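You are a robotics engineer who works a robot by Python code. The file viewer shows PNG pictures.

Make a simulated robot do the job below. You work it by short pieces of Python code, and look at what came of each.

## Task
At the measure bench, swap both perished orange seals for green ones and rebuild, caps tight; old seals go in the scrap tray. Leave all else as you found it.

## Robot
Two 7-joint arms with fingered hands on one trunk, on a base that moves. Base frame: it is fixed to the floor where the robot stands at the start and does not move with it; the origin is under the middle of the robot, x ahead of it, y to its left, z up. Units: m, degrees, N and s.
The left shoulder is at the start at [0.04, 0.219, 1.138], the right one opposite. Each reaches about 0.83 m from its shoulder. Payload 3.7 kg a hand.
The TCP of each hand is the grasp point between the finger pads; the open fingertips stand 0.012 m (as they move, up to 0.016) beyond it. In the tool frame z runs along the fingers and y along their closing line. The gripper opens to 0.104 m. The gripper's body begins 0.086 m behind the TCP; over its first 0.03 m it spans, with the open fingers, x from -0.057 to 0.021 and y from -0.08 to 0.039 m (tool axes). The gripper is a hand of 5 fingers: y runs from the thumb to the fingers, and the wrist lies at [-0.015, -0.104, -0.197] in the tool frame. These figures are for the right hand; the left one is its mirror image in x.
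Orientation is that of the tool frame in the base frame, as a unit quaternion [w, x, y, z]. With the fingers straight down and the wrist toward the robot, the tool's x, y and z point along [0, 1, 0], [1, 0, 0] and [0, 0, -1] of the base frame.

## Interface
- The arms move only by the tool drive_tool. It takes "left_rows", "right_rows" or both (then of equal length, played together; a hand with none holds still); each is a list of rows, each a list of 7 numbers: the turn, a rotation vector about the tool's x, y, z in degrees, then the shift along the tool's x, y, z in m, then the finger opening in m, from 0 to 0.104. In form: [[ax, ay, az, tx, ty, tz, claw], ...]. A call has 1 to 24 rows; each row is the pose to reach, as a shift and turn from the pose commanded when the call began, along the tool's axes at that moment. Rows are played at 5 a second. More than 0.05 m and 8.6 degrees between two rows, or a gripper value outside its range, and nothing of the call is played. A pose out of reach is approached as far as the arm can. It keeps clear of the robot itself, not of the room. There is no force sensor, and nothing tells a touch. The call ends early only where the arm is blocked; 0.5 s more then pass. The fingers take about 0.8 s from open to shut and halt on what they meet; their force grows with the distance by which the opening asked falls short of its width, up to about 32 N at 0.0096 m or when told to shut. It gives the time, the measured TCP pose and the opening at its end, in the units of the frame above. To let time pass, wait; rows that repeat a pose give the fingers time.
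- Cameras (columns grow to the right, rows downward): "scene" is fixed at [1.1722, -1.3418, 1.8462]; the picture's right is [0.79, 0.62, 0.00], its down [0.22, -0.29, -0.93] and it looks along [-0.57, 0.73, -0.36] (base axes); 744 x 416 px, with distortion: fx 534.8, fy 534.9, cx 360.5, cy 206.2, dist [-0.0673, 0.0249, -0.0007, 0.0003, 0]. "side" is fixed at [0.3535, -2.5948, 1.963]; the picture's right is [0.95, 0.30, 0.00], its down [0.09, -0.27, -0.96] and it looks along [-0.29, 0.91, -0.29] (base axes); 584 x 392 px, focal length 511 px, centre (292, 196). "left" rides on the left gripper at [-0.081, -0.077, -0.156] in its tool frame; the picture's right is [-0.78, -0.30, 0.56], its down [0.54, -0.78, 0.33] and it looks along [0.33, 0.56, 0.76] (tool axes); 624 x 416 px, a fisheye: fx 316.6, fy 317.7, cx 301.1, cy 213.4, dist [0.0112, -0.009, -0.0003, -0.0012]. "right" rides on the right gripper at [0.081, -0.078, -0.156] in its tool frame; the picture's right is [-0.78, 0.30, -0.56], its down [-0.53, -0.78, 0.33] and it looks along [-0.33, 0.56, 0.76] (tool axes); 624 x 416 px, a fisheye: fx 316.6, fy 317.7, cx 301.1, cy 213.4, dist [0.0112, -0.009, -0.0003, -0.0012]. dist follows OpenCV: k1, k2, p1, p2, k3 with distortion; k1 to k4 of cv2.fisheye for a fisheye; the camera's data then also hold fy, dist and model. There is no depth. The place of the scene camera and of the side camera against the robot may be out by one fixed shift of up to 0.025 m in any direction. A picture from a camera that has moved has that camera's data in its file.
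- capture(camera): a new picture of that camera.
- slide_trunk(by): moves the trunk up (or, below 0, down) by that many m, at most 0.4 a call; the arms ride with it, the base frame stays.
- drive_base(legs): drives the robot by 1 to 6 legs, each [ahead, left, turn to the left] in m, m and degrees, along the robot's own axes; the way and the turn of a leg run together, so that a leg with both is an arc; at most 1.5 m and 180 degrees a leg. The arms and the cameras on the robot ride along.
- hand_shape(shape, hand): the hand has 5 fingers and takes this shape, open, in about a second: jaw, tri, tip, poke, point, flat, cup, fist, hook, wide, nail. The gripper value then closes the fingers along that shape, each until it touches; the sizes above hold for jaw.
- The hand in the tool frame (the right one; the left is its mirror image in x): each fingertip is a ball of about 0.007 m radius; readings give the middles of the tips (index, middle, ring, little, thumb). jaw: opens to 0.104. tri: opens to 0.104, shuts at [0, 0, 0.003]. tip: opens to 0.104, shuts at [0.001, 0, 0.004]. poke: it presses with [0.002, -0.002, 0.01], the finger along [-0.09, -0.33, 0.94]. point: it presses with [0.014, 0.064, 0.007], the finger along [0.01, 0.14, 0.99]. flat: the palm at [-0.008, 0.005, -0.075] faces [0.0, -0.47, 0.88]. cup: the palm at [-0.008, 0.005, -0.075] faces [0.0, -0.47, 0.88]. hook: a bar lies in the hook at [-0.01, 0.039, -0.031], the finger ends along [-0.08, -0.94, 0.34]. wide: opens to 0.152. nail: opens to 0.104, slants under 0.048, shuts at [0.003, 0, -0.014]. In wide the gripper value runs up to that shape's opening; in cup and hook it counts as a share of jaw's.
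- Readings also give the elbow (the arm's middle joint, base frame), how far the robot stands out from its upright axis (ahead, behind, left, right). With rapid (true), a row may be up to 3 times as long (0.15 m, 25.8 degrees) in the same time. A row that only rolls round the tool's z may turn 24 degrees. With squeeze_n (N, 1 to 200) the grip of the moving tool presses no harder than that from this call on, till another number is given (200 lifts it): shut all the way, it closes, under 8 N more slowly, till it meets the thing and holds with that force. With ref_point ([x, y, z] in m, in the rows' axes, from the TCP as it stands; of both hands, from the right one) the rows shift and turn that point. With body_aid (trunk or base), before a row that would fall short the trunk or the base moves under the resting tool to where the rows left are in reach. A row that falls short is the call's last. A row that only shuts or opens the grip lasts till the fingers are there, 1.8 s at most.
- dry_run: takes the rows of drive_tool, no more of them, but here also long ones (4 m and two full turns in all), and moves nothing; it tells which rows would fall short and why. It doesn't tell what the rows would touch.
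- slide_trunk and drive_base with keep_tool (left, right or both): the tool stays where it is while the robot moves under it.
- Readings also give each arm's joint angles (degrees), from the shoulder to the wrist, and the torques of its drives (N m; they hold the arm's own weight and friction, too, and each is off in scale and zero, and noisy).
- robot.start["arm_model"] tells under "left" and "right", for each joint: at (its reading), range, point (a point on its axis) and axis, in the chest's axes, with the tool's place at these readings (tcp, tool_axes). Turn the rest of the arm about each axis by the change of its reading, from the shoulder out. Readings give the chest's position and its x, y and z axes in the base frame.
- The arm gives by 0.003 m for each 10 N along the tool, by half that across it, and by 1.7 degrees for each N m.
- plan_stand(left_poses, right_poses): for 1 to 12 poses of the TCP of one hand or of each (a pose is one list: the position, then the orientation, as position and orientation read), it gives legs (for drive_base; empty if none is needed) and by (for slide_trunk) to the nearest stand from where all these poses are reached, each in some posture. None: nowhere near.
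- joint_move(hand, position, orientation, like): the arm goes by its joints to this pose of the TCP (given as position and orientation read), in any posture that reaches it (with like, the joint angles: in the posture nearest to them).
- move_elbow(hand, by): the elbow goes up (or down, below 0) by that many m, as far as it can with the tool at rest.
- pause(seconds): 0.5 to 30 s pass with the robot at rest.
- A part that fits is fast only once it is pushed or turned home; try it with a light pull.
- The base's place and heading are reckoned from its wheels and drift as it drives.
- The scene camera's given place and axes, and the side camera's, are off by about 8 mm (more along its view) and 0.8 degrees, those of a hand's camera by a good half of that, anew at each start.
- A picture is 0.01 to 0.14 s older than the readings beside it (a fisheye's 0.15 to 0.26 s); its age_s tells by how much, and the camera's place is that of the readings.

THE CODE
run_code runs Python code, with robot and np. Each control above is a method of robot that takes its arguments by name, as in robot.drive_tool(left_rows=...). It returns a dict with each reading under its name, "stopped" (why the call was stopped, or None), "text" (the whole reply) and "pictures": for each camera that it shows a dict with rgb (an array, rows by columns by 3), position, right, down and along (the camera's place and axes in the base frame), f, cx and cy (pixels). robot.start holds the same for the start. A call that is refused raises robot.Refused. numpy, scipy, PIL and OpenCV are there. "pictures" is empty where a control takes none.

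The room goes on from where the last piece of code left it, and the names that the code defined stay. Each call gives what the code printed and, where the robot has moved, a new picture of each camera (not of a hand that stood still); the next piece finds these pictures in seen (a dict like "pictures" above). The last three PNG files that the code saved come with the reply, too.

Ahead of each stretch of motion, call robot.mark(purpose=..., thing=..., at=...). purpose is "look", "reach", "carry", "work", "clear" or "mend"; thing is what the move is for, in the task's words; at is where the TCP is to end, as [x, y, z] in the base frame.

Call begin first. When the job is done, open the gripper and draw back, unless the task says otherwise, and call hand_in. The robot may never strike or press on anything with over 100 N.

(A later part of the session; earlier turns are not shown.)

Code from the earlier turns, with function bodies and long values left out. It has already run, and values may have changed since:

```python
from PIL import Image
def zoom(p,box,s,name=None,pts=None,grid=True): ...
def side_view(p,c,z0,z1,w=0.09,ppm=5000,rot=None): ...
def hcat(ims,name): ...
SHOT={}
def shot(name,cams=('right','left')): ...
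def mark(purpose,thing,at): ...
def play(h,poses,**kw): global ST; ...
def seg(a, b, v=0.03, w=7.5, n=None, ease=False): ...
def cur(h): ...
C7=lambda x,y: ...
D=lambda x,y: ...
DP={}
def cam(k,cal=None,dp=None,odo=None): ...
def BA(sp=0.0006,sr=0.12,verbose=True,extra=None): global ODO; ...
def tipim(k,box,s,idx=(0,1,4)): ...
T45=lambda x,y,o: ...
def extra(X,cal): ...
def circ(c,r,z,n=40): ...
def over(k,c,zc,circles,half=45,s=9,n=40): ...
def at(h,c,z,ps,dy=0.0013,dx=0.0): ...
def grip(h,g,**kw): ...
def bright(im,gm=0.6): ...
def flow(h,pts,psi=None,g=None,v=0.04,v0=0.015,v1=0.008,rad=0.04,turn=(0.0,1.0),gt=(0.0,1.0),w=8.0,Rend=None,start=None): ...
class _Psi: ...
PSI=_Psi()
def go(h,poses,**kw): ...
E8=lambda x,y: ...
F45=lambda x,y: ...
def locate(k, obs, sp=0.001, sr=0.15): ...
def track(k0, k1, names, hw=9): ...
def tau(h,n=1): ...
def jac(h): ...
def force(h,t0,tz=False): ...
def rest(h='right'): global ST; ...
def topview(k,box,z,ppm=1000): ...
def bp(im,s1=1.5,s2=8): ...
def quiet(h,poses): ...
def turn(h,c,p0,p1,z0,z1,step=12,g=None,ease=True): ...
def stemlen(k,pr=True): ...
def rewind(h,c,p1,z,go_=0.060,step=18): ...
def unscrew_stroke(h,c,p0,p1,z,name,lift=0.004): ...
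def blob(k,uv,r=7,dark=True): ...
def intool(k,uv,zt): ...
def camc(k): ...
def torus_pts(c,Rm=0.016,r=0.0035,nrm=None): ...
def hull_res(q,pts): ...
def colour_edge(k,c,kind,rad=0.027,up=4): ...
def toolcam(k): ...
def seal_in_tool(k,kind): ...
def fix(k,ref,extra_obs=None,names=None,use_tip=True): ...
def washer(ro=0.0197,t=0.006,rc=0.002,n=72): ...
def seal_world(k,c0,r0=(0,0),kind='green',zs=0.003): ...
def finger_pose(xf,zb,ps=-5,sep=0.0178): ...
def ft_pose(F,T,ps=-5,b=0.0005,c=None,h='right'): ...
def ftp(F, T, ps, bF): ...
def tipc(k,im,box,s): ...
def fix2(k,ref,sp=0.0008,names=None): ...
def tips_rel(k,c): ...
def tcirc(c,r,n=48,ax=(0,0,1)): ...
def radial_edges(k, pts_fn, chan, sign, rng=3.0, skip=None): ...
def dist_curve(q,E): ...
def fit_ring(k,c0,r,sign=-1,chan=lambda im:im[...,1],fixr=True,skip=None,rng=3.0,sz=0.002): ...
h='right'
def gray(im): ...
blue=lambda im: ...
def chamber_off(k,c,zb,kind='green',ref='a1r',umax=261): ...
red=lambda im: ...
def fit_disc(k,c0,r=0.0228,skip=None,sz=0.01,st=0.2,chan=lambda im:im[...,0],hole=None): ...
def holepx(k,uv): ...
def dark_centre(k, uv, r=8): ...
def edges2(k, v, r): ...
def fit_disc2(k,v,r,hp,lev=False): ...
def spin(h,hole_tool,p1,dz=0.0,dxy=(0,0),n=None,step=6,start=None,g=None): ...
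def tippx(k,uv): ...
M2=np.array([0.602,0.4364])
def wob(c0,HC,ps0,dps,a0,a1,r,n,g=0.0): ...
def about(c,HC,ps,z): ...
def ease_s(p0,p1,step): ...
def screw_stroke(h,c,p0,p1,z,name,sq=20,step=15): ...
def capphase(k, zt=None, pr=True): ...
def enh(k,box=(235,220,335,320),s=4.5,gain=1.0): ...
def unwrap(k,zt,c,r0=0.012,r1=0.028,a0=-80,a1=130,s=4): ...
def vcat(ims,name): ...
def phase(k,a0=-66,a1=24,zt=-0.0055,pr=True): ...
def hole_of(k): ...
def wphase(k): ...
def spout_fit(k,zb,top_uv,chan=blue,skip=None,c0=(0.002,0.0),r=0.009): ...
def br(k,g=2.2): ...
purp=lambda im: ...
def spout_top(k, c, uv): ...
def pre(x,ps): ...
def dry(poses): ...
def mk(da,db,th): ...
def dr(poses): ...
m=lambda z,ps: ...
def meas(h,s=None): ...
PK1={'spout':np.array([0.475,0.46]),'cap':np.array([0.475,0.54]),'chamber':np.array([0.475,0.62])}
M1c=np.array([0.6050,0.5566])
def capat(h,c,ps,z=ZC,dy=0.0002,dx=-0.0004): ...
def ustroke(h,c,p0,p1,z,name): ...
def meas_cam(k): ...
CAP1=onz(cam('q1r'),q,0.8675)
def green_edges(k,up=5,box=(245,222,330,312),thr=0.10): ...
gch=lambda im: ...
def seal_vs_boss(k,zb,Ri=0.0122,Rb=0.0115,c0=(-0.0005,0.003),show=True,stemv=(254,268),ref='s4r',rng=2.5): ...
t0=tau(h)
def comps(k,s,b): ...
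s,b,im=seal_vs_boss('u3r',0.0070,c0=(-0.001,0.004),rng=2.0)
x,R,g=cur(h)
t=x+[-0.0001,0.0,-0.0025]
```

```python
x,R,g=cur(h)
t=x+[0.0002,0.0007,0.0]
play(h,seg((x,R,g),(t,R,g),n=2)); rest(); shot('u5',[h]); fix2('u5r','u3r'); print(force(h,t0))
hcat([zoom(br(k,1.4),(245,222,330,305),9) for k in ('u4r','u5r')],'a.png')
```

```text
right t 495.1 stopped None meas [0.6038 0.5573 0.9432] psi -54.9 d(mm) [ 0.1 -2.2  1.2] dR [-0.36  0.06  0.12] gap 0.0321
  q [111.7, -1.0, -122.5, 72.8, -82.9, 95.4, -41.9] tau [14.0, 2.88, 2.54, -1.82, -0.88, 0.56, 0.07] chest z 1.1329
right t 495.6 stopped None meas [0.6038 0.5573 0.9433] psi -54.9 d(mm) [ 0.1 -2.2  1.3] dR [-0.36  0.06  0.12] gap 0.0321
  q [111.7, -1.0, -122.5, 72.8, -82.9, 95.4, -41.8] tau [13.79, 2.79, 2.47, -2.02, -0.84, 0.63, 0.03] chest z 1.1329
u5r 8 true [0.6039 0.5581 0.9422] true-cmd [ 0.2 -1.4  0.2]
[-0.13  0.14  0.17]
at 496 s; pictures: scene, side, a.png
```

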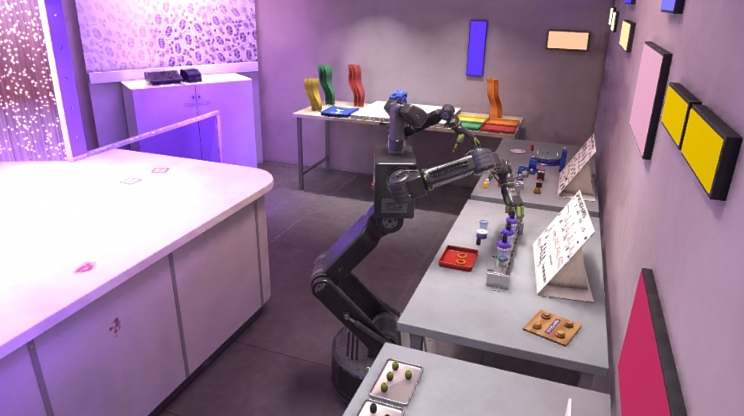

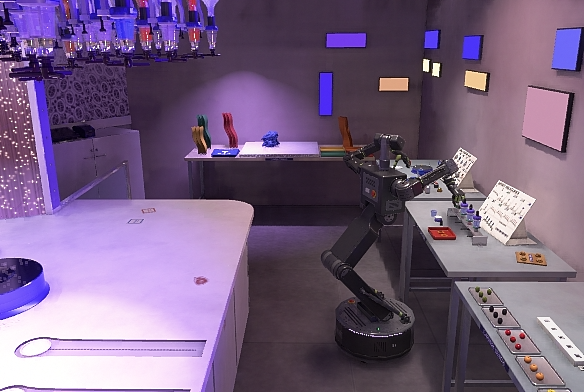

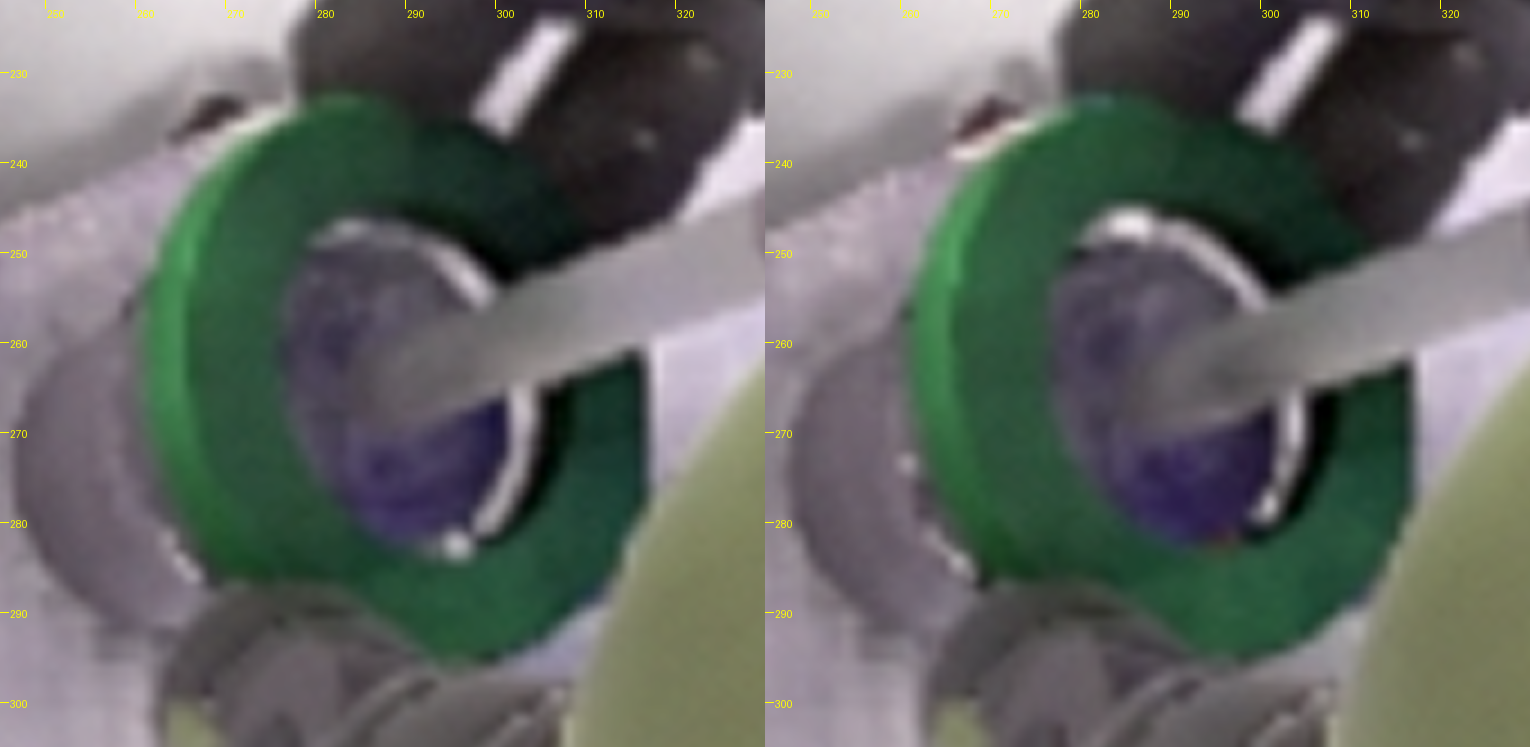

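```python
print(sorted(SHOT.keys()))
ims=[zoom(br(k,1.4),(245,220,335,310),7) for k in ['u3r','u4r','u5r'] if k in SHOT]
hcat(ims).save('a.png')
Image.fromarray(SHOT['u5r']['rgb']).resize((1248,832)).save('b.png')
```

```text
['a10r', 'a11r', 'a1r', 'a2r', 'a3r', 'a4r', 'a5r', 'a6r', 'a7r', 'a8r', 'a9r', 'b1r', 'b2r', 'b3r', 'b4r', 'b5r', 'b6r', 'b7r', 'b8r', 'c5r', 'c6r', 'c7r', 'd1r', 'd2r', 'd3r', 'd4r', 'd5r', 'd6r', 'd7r', 'e1r', 'e2r', 'e3r', 'e4r', 'e5r', 'f1r', 'f2r', 'f3r', 'f4r', 'g10r', 'g11r', 'g12r', 'g13r', 'g14r', 'g15r', 'g16r', 'g17r', 'g18r', 'g19r', 'g1r', 'g20r', 'g2r', 'g3r', 'g4r', 'g5r', 'g6r', 'g7r', 'g8r', 'g9r', 'h0r', 'h10r', 'h11r', 'h1r', 'h2r', 'h3r', 'h4r', 'h5r', 'h6r', 'h7r', 'h8r', 'h9r', 'i1r', 'i2r', 'i3r', 'i4r', 'i5r', 'i6r', 'i7r', 'i8r', 'i9r', 'j1r', 'j2r', 'j3r', 'j4r', 'j5r', 'j6r', 'j7r', 'j8r', 'j9r', 'k1ar', 'k1br', 'k2ar', 'k2br', 'k3ar', 'k3br', 'k4ar', 'k4br', 'k50r', 'k51r', 'k52r', 'k53r', 'k5ar', 'k60r', 'k61r', 'k61sr', 'k6ar', 'k6or', 'k70r', 'k71r', 'k7ar', 'k80r', 'k8ar', 'k8or', 'm10r', 'm11r', 'm12r', 'm13r', 'm1r', 'm2r', 'm3r', 'm4r', 'm5r', 'm6r', 'm7r', 'm8r', 'm9r', 'n1r', 'n2r', 'n3r', 'n4r', 'n5r', 'n6r', 'o1r', 'o2r', 'o3r', 'o4r', 'o5r', 'o6r', 'o7r', 'o8r', 'o9r', 'p0r', 'p1r', 'p2r', 'p3r', 'q1r', 'q2r', 'q3r', 'q4r', 'q5r', 'r1r', 'r2r', 'r3r', 'r4r', 'r5r', 's0l', 's0r', 's1l', 's1r', 's2r', 's3r', 's4r', 's5r', 's6r', 't1r', 't2r', 't3r', 't4r', 'u0r', 'u1r', 'u2r', 'u3r', 'u4r', 'u5r']
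Traceback (most recent call last):
  File "code182", line 3, in <module>
    hcat(ims).save('a.png')
    ~~~~^^^^^
TypeError: hcat() missing 1 required positional argument: 'name'
at 496 s; pictures: none, as the robot has not moved
```

```python
ims=[zoom(br(k,1.4),(245,220,335,310),7) for k in ['u3r','u4r','u5r'] if k in SHOT]
hcat(ims,'a.png')
Image.fromarray(SHOT['u5r']['rgb']).resize((1248,832)).save('b.png')
for k in ['u2r','u3r','u4r','u5r']: print(k,SHOT[k]['cmd'][0],SHOT[k]['meas'][0])
```

```text
u2r [0.6033 0.559  0.946 ] [0.602  0.5588 0.9465]
u3r [0.6036 0.5588 0.9445] [0.603  0.5572 0.9437]
u4r [0.6035 0.5588 0.942 ] [0.6022 0.5568 0.9425]
u5r [0.6037 0.5595 0.942 ] [0.6038 0.5573 0.9433]
at 496 s; pictures: a.png, b.png
```

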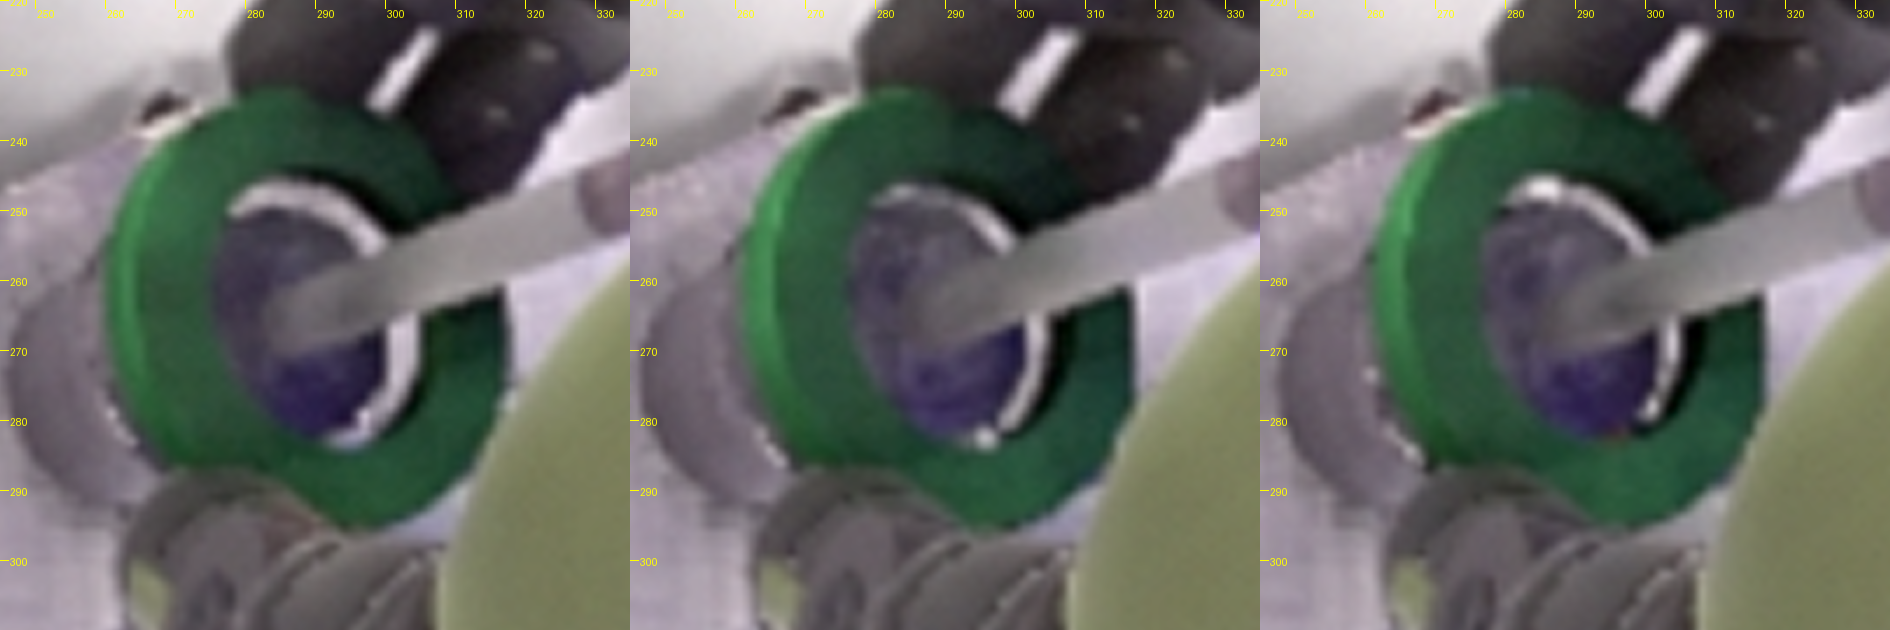

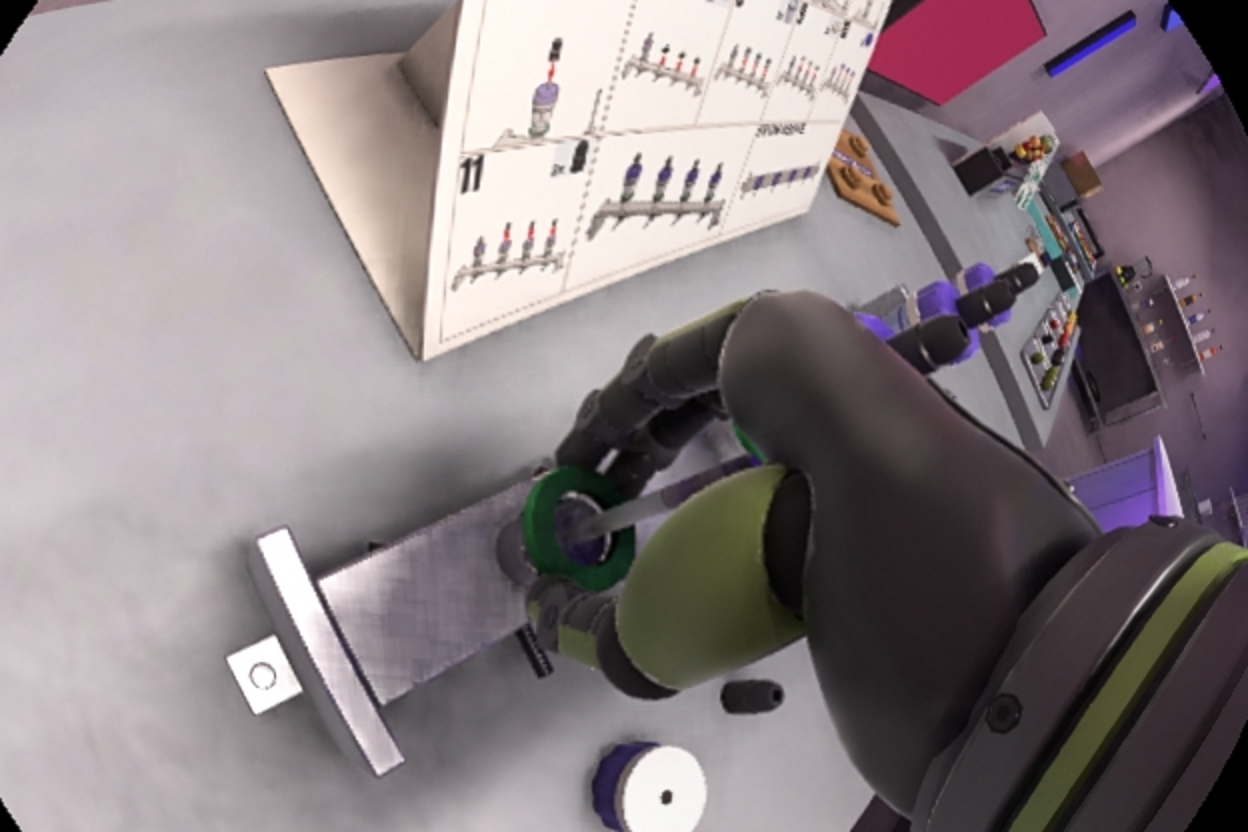

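```python
mark('work','green seal onto the boss of measure 1',[0.6039,0.5581,0.9335])
print(PSI)
SH=(-0.0005,0.0034)
go(h,spin(h,SH,-58,dz=-0.002,n=3)); rest(); shot('u6',[h]); print(force(h,t0))
fix2('u6r','u3r')
hcat([zoom(br(k,1.4),(245,220,335,310),7) for k in ['u3r','u5r','u6r']],'a.png')
```

```text
<_Psi object at 0x7efd8fe99550>
right t 496.5 stopped None meas [0.6022 0.5587 0.9406] psi -58.3 d(mm) [-1.7 -1.   0.6] dR [-0.48  0.17 -0.31] gap 0.0321
  q [109.3, -1.2, -120.4, 70.5, -83.8, 98.3, -39.7] tau [13.98, 2.53, 2.55, -1.55, -0.56, 0.69, 0.01] chest z 1.1332
right t 497.0 stopped None meas [0.6026 0.5583 0.9406] psi -58.3 d(mm) [-1.2 -1.3  0.6] dR [-0.48  0.17 -0.31] gap 0.0328
  q [109.3, -1.2, -120.5, 70.6, -83.9, 98.3, -39.8] tau [13.9, 2.32, 2.74, -1.69, -0.5, 0.7, 0.01] chest z 1.1332
[ 1.24  0.03 -0.34]
u6r 3 true [0.6031 0.5592 0.9396] true-cmd [-0.8 -0.4 -0.4]
at 497 s; pictures: scene, right, side, a.png
```

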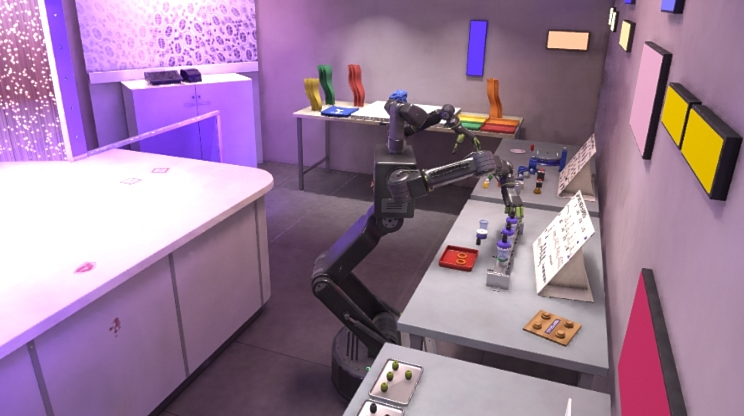

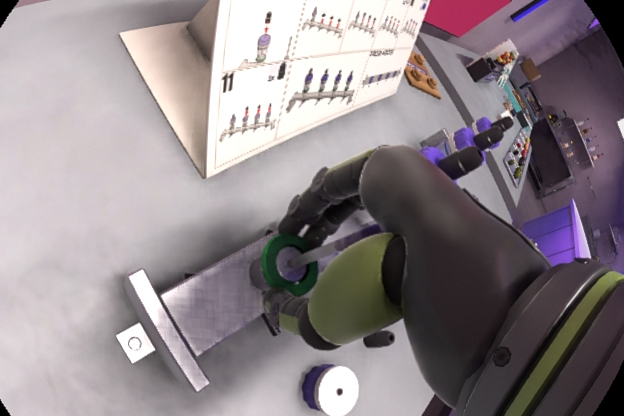

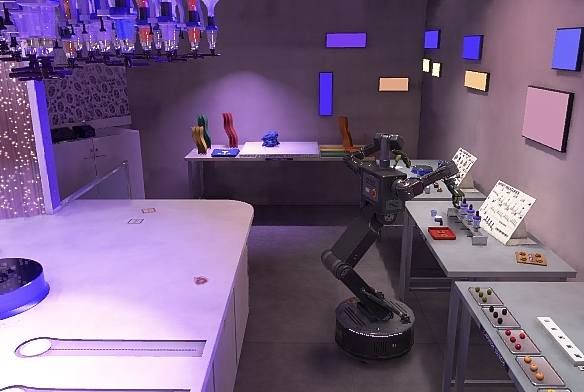

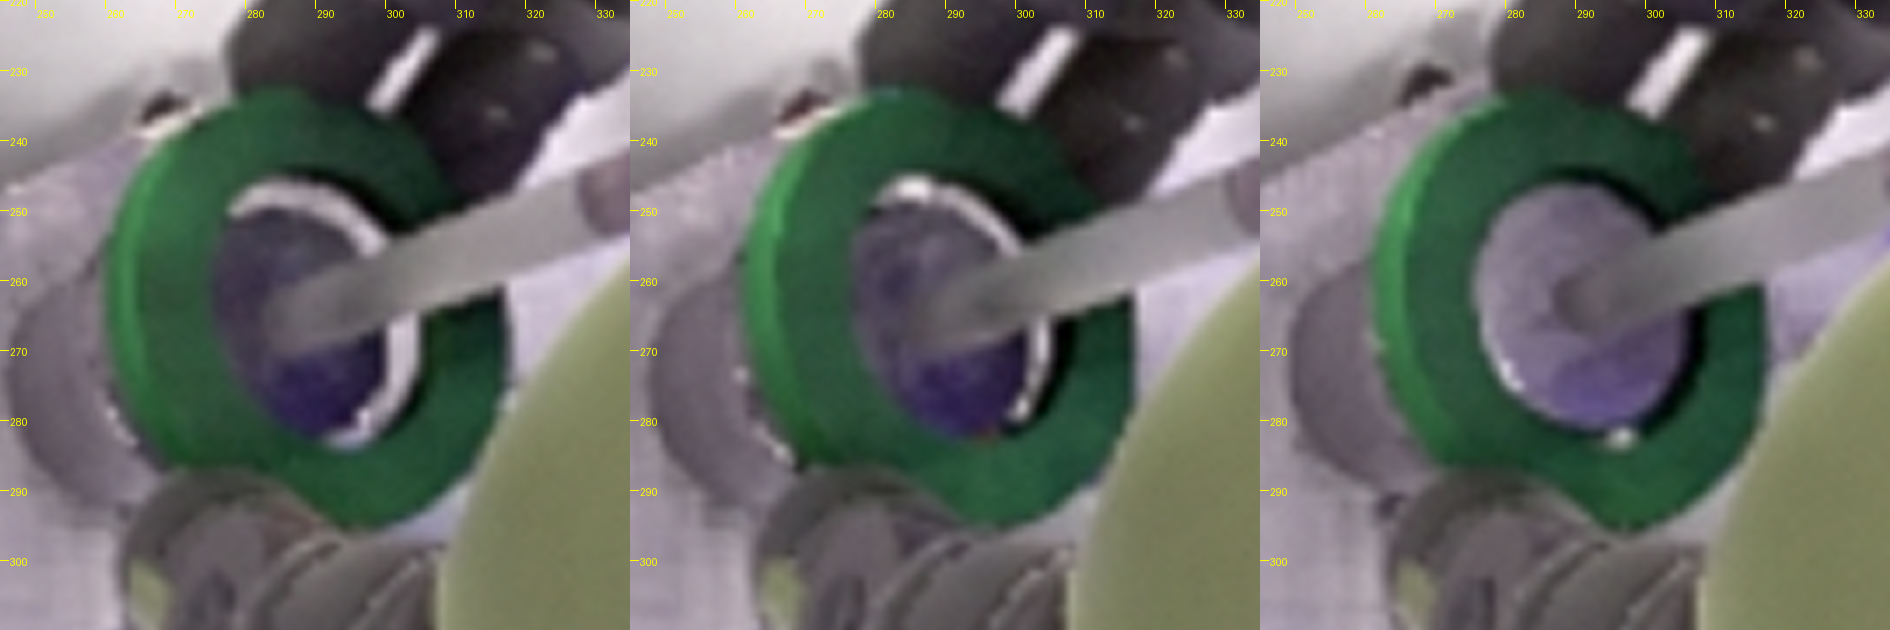

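```python
go(h,spin(h,SH,-55,dz=-0.0062,n=6)); rest(); shot('u7',[h]); print(force(h,t0))
fix2('u7r','u3r')
hcat([zoom(br(k,1.4),(245,220,335,310),7) for k in ['u5r','u6r','u7r']],'a.png')
```

```text
right t 498.4 stopped None meas [0.6029 0.5569 0.934 ] psi -55.3 d(mm) [-0.8 -2.7  0.2] dR [-0.15  0.21 -0.34] gap 0.0328
  q [109.2, -0.4, -120.7, 72.6, -85.4, 96.4, -40.9] tau [13.51, 2.78, 2.52, -1.54, -0.74, 0.63, -0.04] chest z 1.1332
right t 498.9 stopped None meas [0.6029 0.5569 0.934 ] psi -55.1 d(mm) [-0.8 -2.7  0.2] dR [-0.16  0.32 -0.13] gap 0.0328
  q [109.2, -0.4, -120.7, 72.7, -85.4, 96.3, -40.9] tau [13.59, 2.52, 2.61, -1.81, -0.71, 0.69, 0.03] chest z 1.1332
[0.54 0.16 0.11]
u7r 8 true [0.6035 0.558  0.9331] true-cmd [-0.2 -1.5 -0.7]
at 499 s; pictures: scene, right, side, a.png
```

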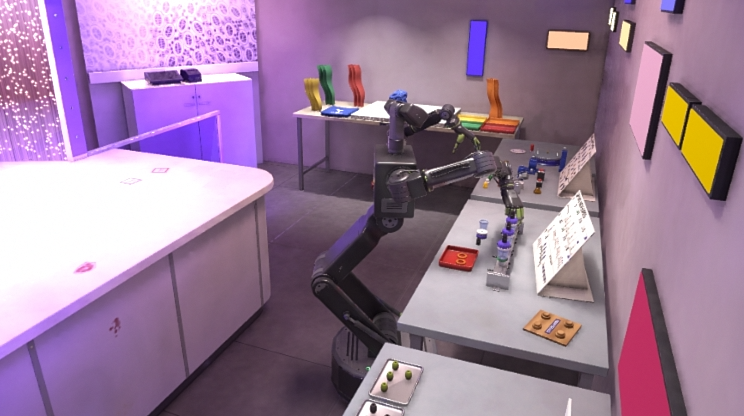

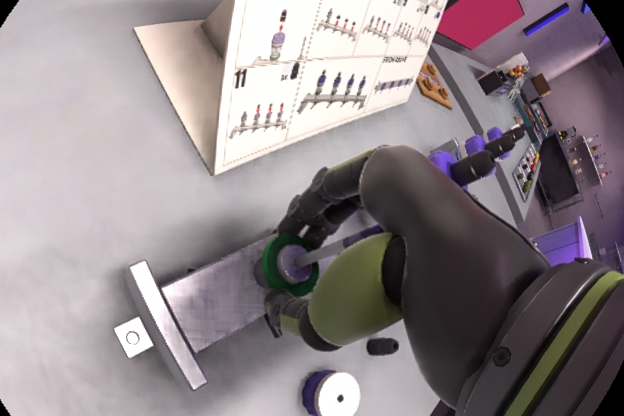

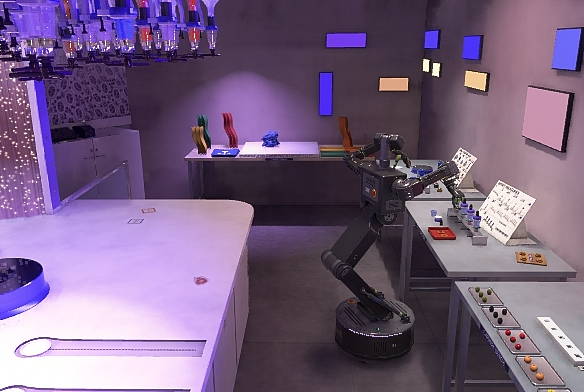

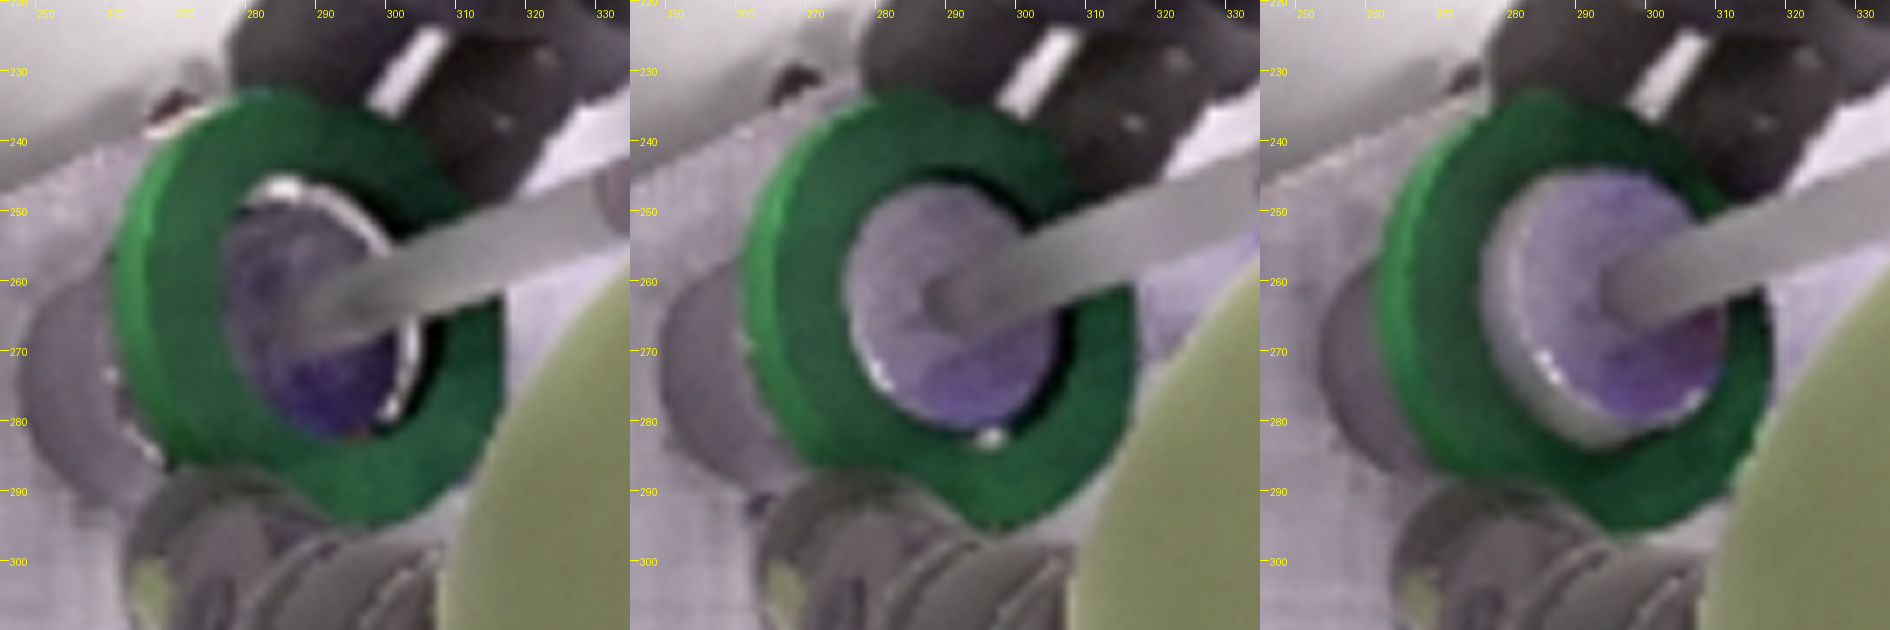

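```python
mark('clear','green seal on measure 1',[0.6035,0.558,0.9335])
grip(h,0.058); shot('u8',[h]); print(force(h,t0))
fix2('u8r','u3r')
try: seal_world('u8r',np.r_[M1c,0.928])
except Exception as e: print(e)
hcat([zoom(br(k,1.4),(245,220,335,310),7) for k in ['u7r','u8r']]+[over('u8r',M1c,0.928,[(0.0194,0.928),(0.0117,0.937)],half=45,s=7)],'a.png')
```

```text
right t 500.4 stopped None meas [0.6029 0.5569 0.9339] psi -55.1 d(mm) [-0.8 -2.7  0.1] dR [-0.16  0.32 -0.13] gap 0.058
  q [109.2, -0.4, -120.7, 72.6, -85.4, 96.3, -40.9] tau [13.78, 1.93, 2.7, -1.82, -0.8, 0.62, 0.04] chest z 1.1332
  tips [[0.0084, 0.0364, 0.0044], [-0.0092, 0.037, 0.0039], [-0.0004, -0.0353, 0.0031]]
[ 0.53 -0.33 -0.09]
u8r 10 true [0.6035 0.558  0.933 ] true-cmd [-0.2 -1.6 -0.8]
u8r centre [0.6047 0.5553 0.9283] off(mm) [-0.3 -1.3] tilt 0.9 high side azimuth 143 res 0.29
at 500 s; pictures: scene, right, side, a.png
```

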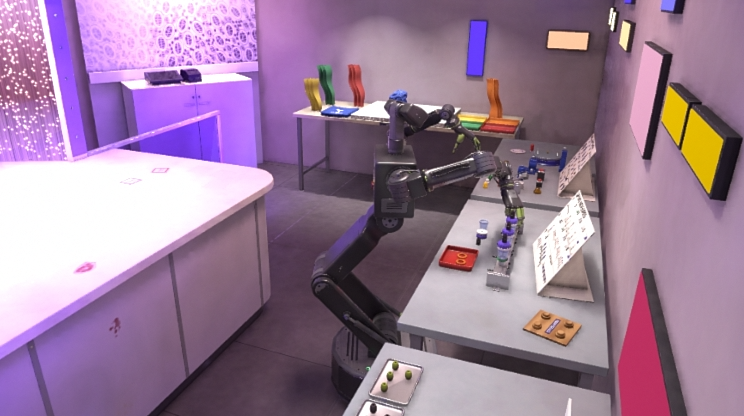

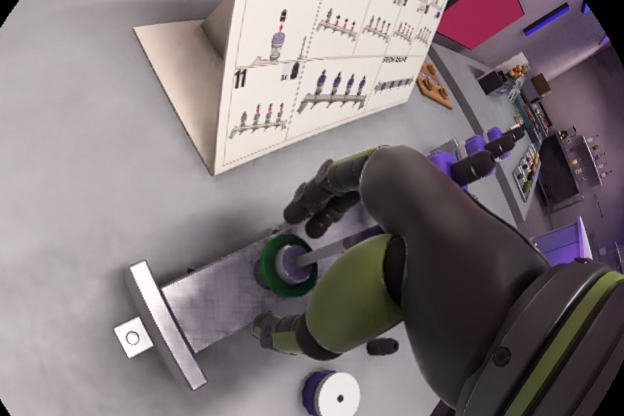

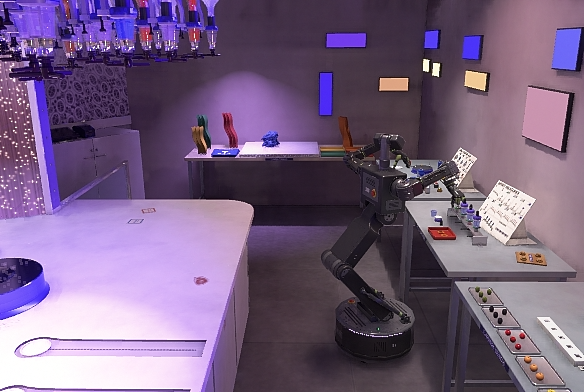

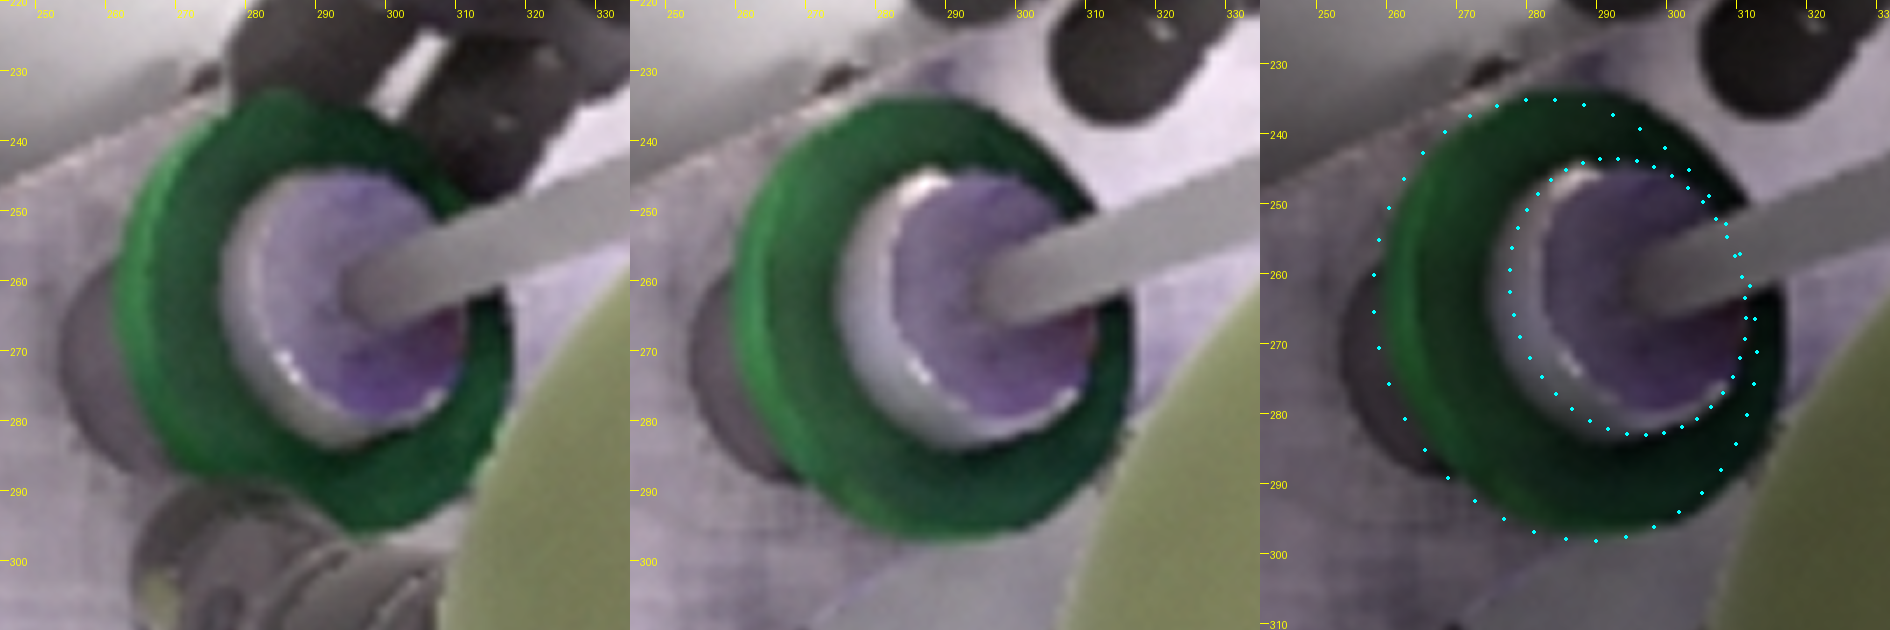

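```python
for k in ['r1r','r2r','r3r','r4r','r5r','s2r','s4r']: print(k,SHOT[k]['cmd'][0],cam(k)['tool'][0],SHOT[k]['tips'][[0,1,4]].tolist())
hcat([zoom(br(k,1.2),(225,205,355,325),4.5) for k in ['r1r','r3r','r4r','r5r']],'a.png')
print(PK1,CAP1)
```

```text
r1r [0.6061 0.5573 0.964 ] [0.6063 0.5558 0.963 ] [[0.0086, 0.0366, 0.0039], [-0.0082, 0.0373, 0.0028], [0.0001, -0.0396, 0.0029]]
r2r [0.6061 0.5573 0.964 ] [0.6064 0.5557 0.9631] [[0.0096, 0.0207, 0.0033], [-0.0087, 0.0229, 0.004], [-0.0001, -0.0249, 0.0033]]
r3r [0.6061 0.5573 0.976 ] [0.6058 0.5574 0.9744] [[0.0096, 0.0207, 0.0033], [-0.0096, 0.0222, 0.0033], [-0.0001, -0.0249, 0.0033]]
r4r [0.476 0.627 0.879] [0.4746 0.6254 0.8797] [[0.0096, 0.0207, 0.0033], [-0.0094, 0.0211, 0.0037], [-0.0001, -0.0249, 0.0033]]
r5r [0.476 0.627 0.879] [0.4738 0.6252 0.8792] [[0.0084, 0.0355, 0.0043], [-0.0096, 0.0349, 0.0038], [-0.0015, -0.0356, 0.0033]]
s2r [0.6058 0.5577 0.935 ] [0.605  0.5575 0.9353] [[0.0084, 0.0355, 0.0043], [-0.0096, 0.0349, 0.0038], [-0.0015, -0.0356, 0.0033]]
s4r [0.6062 0.557  0.9502] [0.6057 0.5565 0.9506] [[0.0085, 0.0213, 0.0035], [-0.0089, 0.0235, 0.0047], [0.001, -0.0237, 0.0031]]
{'spout': array([0.475, 0.46 ]), 'cap': array([0.475, 0.54 ]), 'chamber': array([0.475, 0.62 ])} [0.481  0.539  0.8675]
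at 500 s; pictures: none, as the robot has not moved
```

View /tmp/a.png

```text
The path /tmp/a.png does not exist. Please provide a valid path.
```

```python
hcat([zoom(br(k,1.2),(225,205,355,325),3.8) for k in ['r1r','r3r','r4r','r5r']],'c.png')
```

```text
at 500 s; pictures: c.png
```

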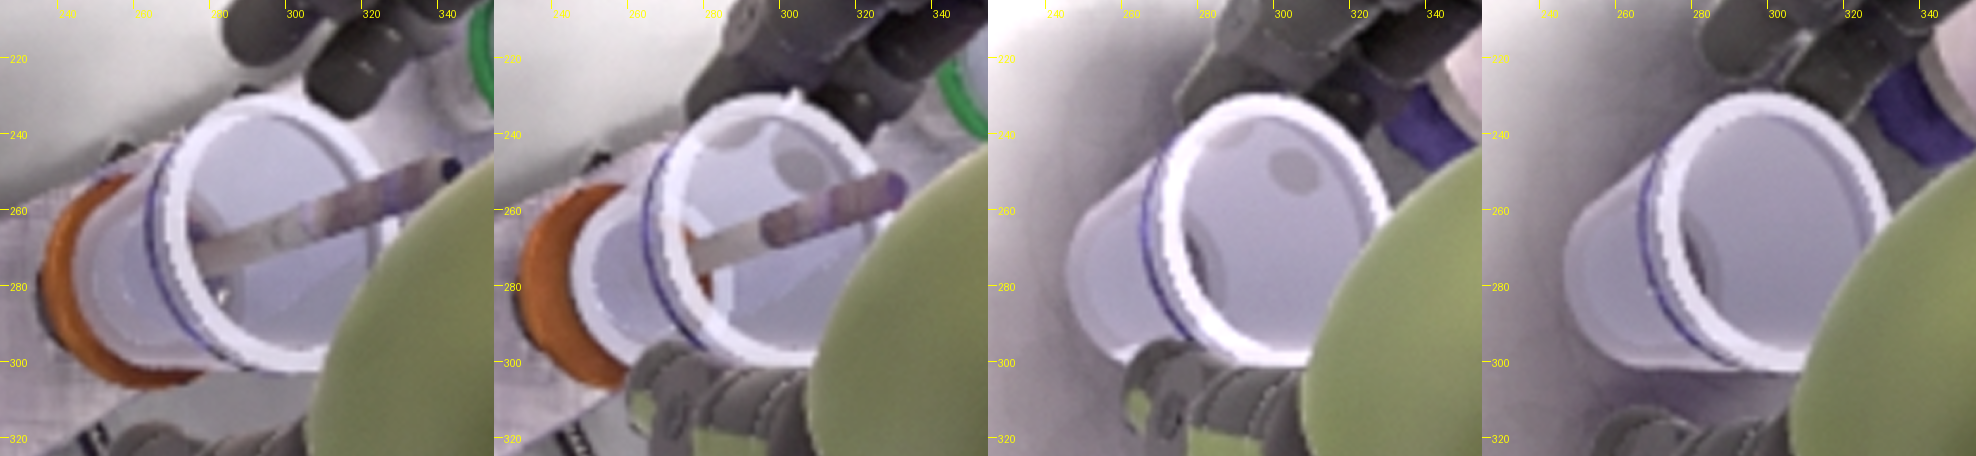

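```python
x,R,g=cur(h); tg=np.array([0.476,0.627,0.8798])
mark('reach','chamber of measure 1',[0.4745,0.6255,0.880])
p=flow(h,[[x[0],x[1],1.05],[tg[0],tg[1],1.0],tg],psi=-55,g=0.058,rad=0.025,v=0.04)
print(len(p),quiet(h,p))
go(h,p); rest(); shot('v1',[h]); fix2('v1r','r5r')
hcat([zoom(br(k,1.2),(225,205,355,325),5) for k in ['r1r','r5r','v1r']],'a.png')
```

```text
13 True
right t 503.5 stopped None meas [0.4742 0.627  0.8803] psi -55.1 d(mm) [-1.8 -0.   0.5] dR [-0.15  0.21 -0.13] gap 0.058
  q [91.5, -10.2, -101.5, 76.6, -98.6, 113.5, -21.5] tau [11.58, 1.17, 3.22, -0.2, -0.57, 0.66, 0.09] chest z 1.13
right t 504.0 stopped None meas [0.4737 0.6266 0.8793] psi -55.1 d(mm) [-2.3 -0.4 -0.5] dR [-0.16  0.32 -0.13] gap 0.058
  q [91.4, -10.2, -101.7, 76.7, -98.6, 113.4, -21.4] tau [12.39, 1.16, 3.55, -0.22, -0.41, 0.76, 0.05] chest z 1.1301
Traceback (most recent call last):
  File "code73", line 3, in fix2
    DP[k]=np.zeros(6); o=track(ref,k,names or CARD); x_,R_=locate(k,o,sp=sp); print(k,len(o),'true',x_,'true-cmd',((x_-SHOT[k]['cmd'][0])*1000).round(1)); return x_,R_
                                                           ~~~~~~^^^^^^^^^^^
  File "code24", line 9, in locate
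    s=least_squares(f,np.zeros(6),x_scale=0.001); DP[k]=s.x; return cam(k)['tool']
  File "code24", line 8, in <lambda>
    f=lambda d:np.r_[((proj(cam(k,dp=d),X)-U)/0.4).ravel(),d[:3]/sp,d[3:]/np.radians(sr)]
                       ~~~~^^^^^^^^^^^^^^^
  File "code2", line 29, in proj
    return np.stack([x*p['f']+p['cx'],y*p.get('fy',p['f'])+p['cy']],-1).reshape(*sh,2)
           ~~~~~~~~~~~~~~~~~~~~~~~~~~~~~~~~~~~~~~~~~~~~~~~~~~~~~~~~~~~~~~~~~~~~^^^^^^^
ValueError: cannot reshape array of size 0 into shape (2,)
at 504 s; pictures: scene, right, side
```

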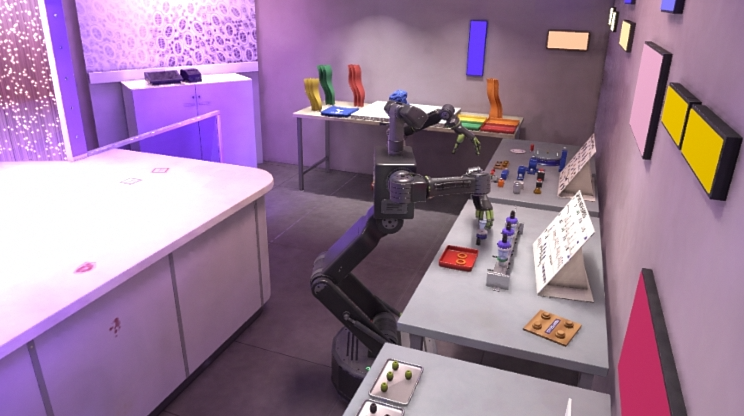

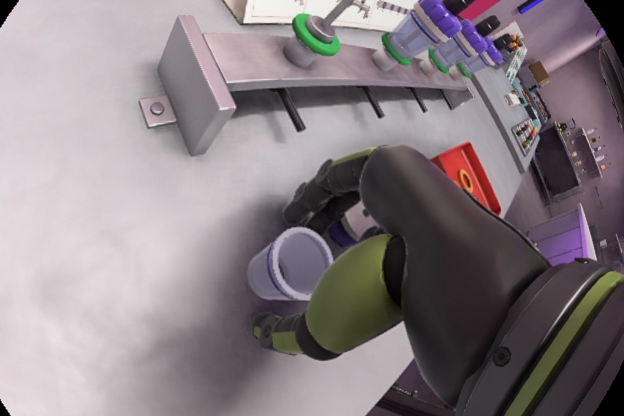

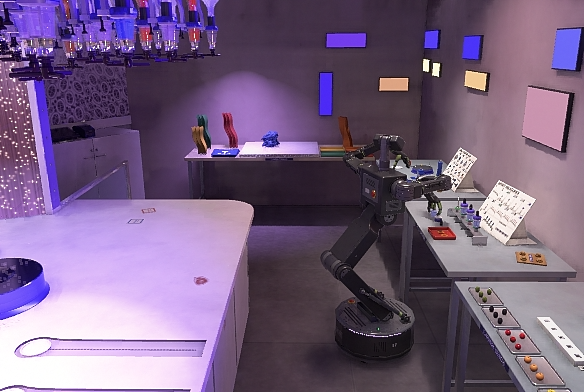

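```python
DP['v1r']=np.zeros(6)
hcat([zoom(br(k,1.2),(225,205,355,325),5) for k in ['r1r','r5r','v1r']],'a.png')
hcat([side_view(cam(k),M1c,0.905,0.95,w=0.07,ppm=9000) for k in ['r5r','v1r']]+[side_view(cam('v1r'),M2,0.905,0.95,w=0.07,ppm=9000)],'b.png')
```

```text
at 504 s; pictures: a.png, b.png
```

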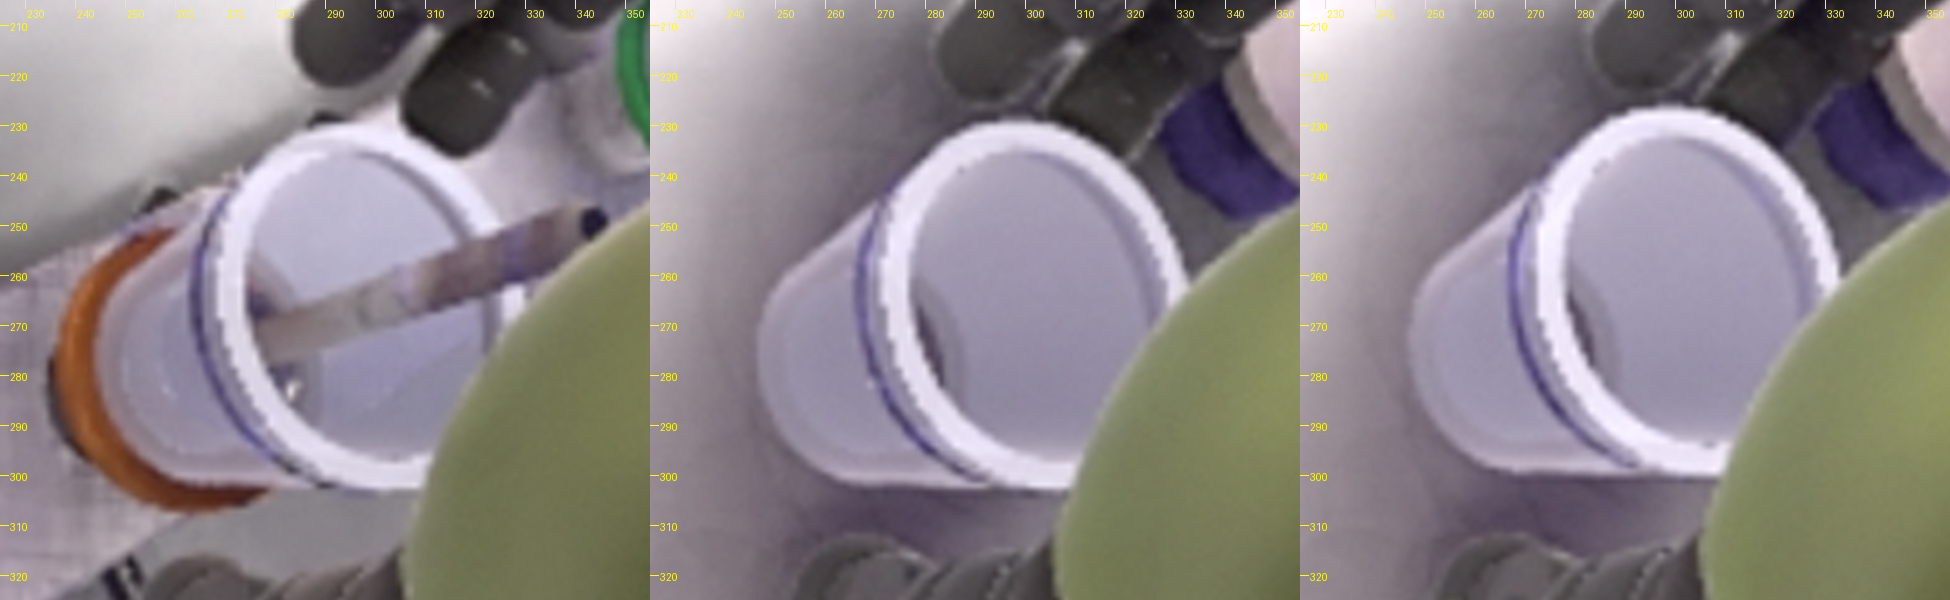

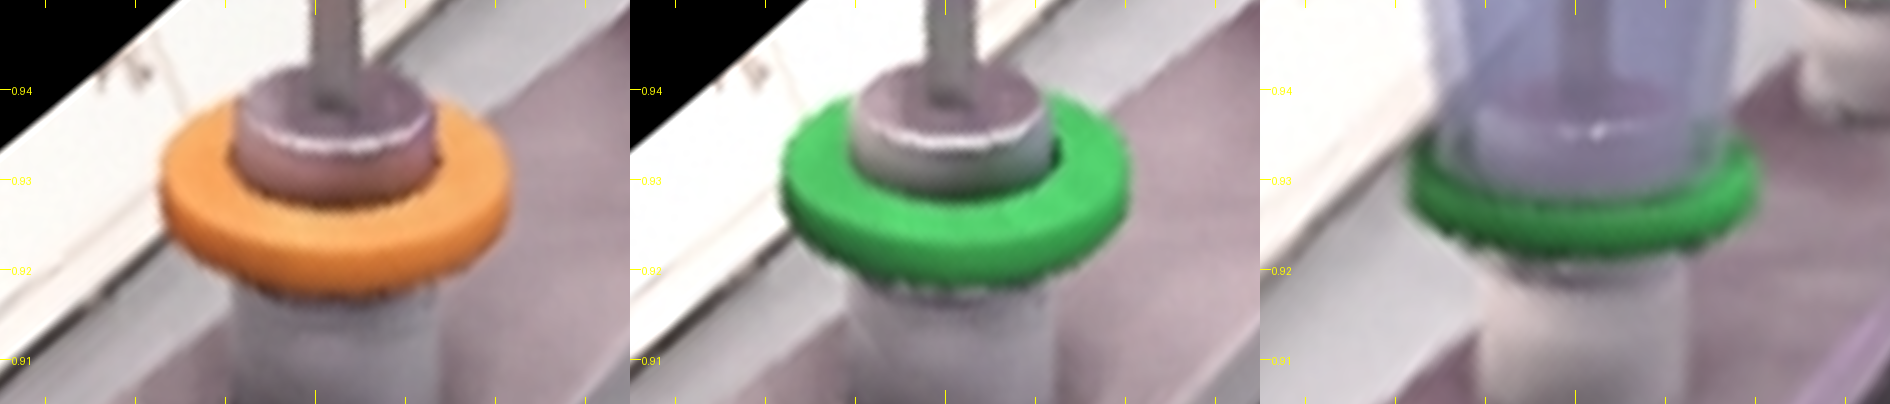

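```python
x,R,g=cur(h)
play(h,[(x+R[:,1]*0.0008+[0,0,0.0006],R,0.050)]); grip(h,0.0,squeeze_n=10); shot('v2',[h])
hcat([zoom(br(k,1.2),(225,205,355,325),5) for k in ['r4r','v1r','v2r']],'a.png')
```

```text
right t 504.6 stopped None meas [0.4743 0.6254 0.8811] psi -55.1 d(mm) [-2.2 -0.9  0.7] dR [-0.16  0.32 -0.13] gap 0.0485
  q [91.6, -10.0, -101.6, 76.8, -98.6, 113.4, -21.6] tau [12.35, 0.65, 3.48, -0.34, -0.46, 0.76, 0.05] chest z 1.1301
right t 505.7 stopped None meas [0.4742 0.6255 0.8811] psi -55.1 d(mm) [-2.3 -0.8  0.7] dR [-0.16  0.32 -0.13] gap 0.0324
  q [91.6, -10.0, -101.6, 76.8, -98.6, 113.4, -21.6] tau [12.1, 0.39, 3.4, -0.43, -0.5, 0.7, 0.05] chest z 1.1301
  tips [[0.0088, 0.0222, 0.0042], [-0.0092, 0.0225, 0.0043], [-0.0002, -0.025, 0.0026]]
at 506 s; pictures: scene, right, side, a.png
```

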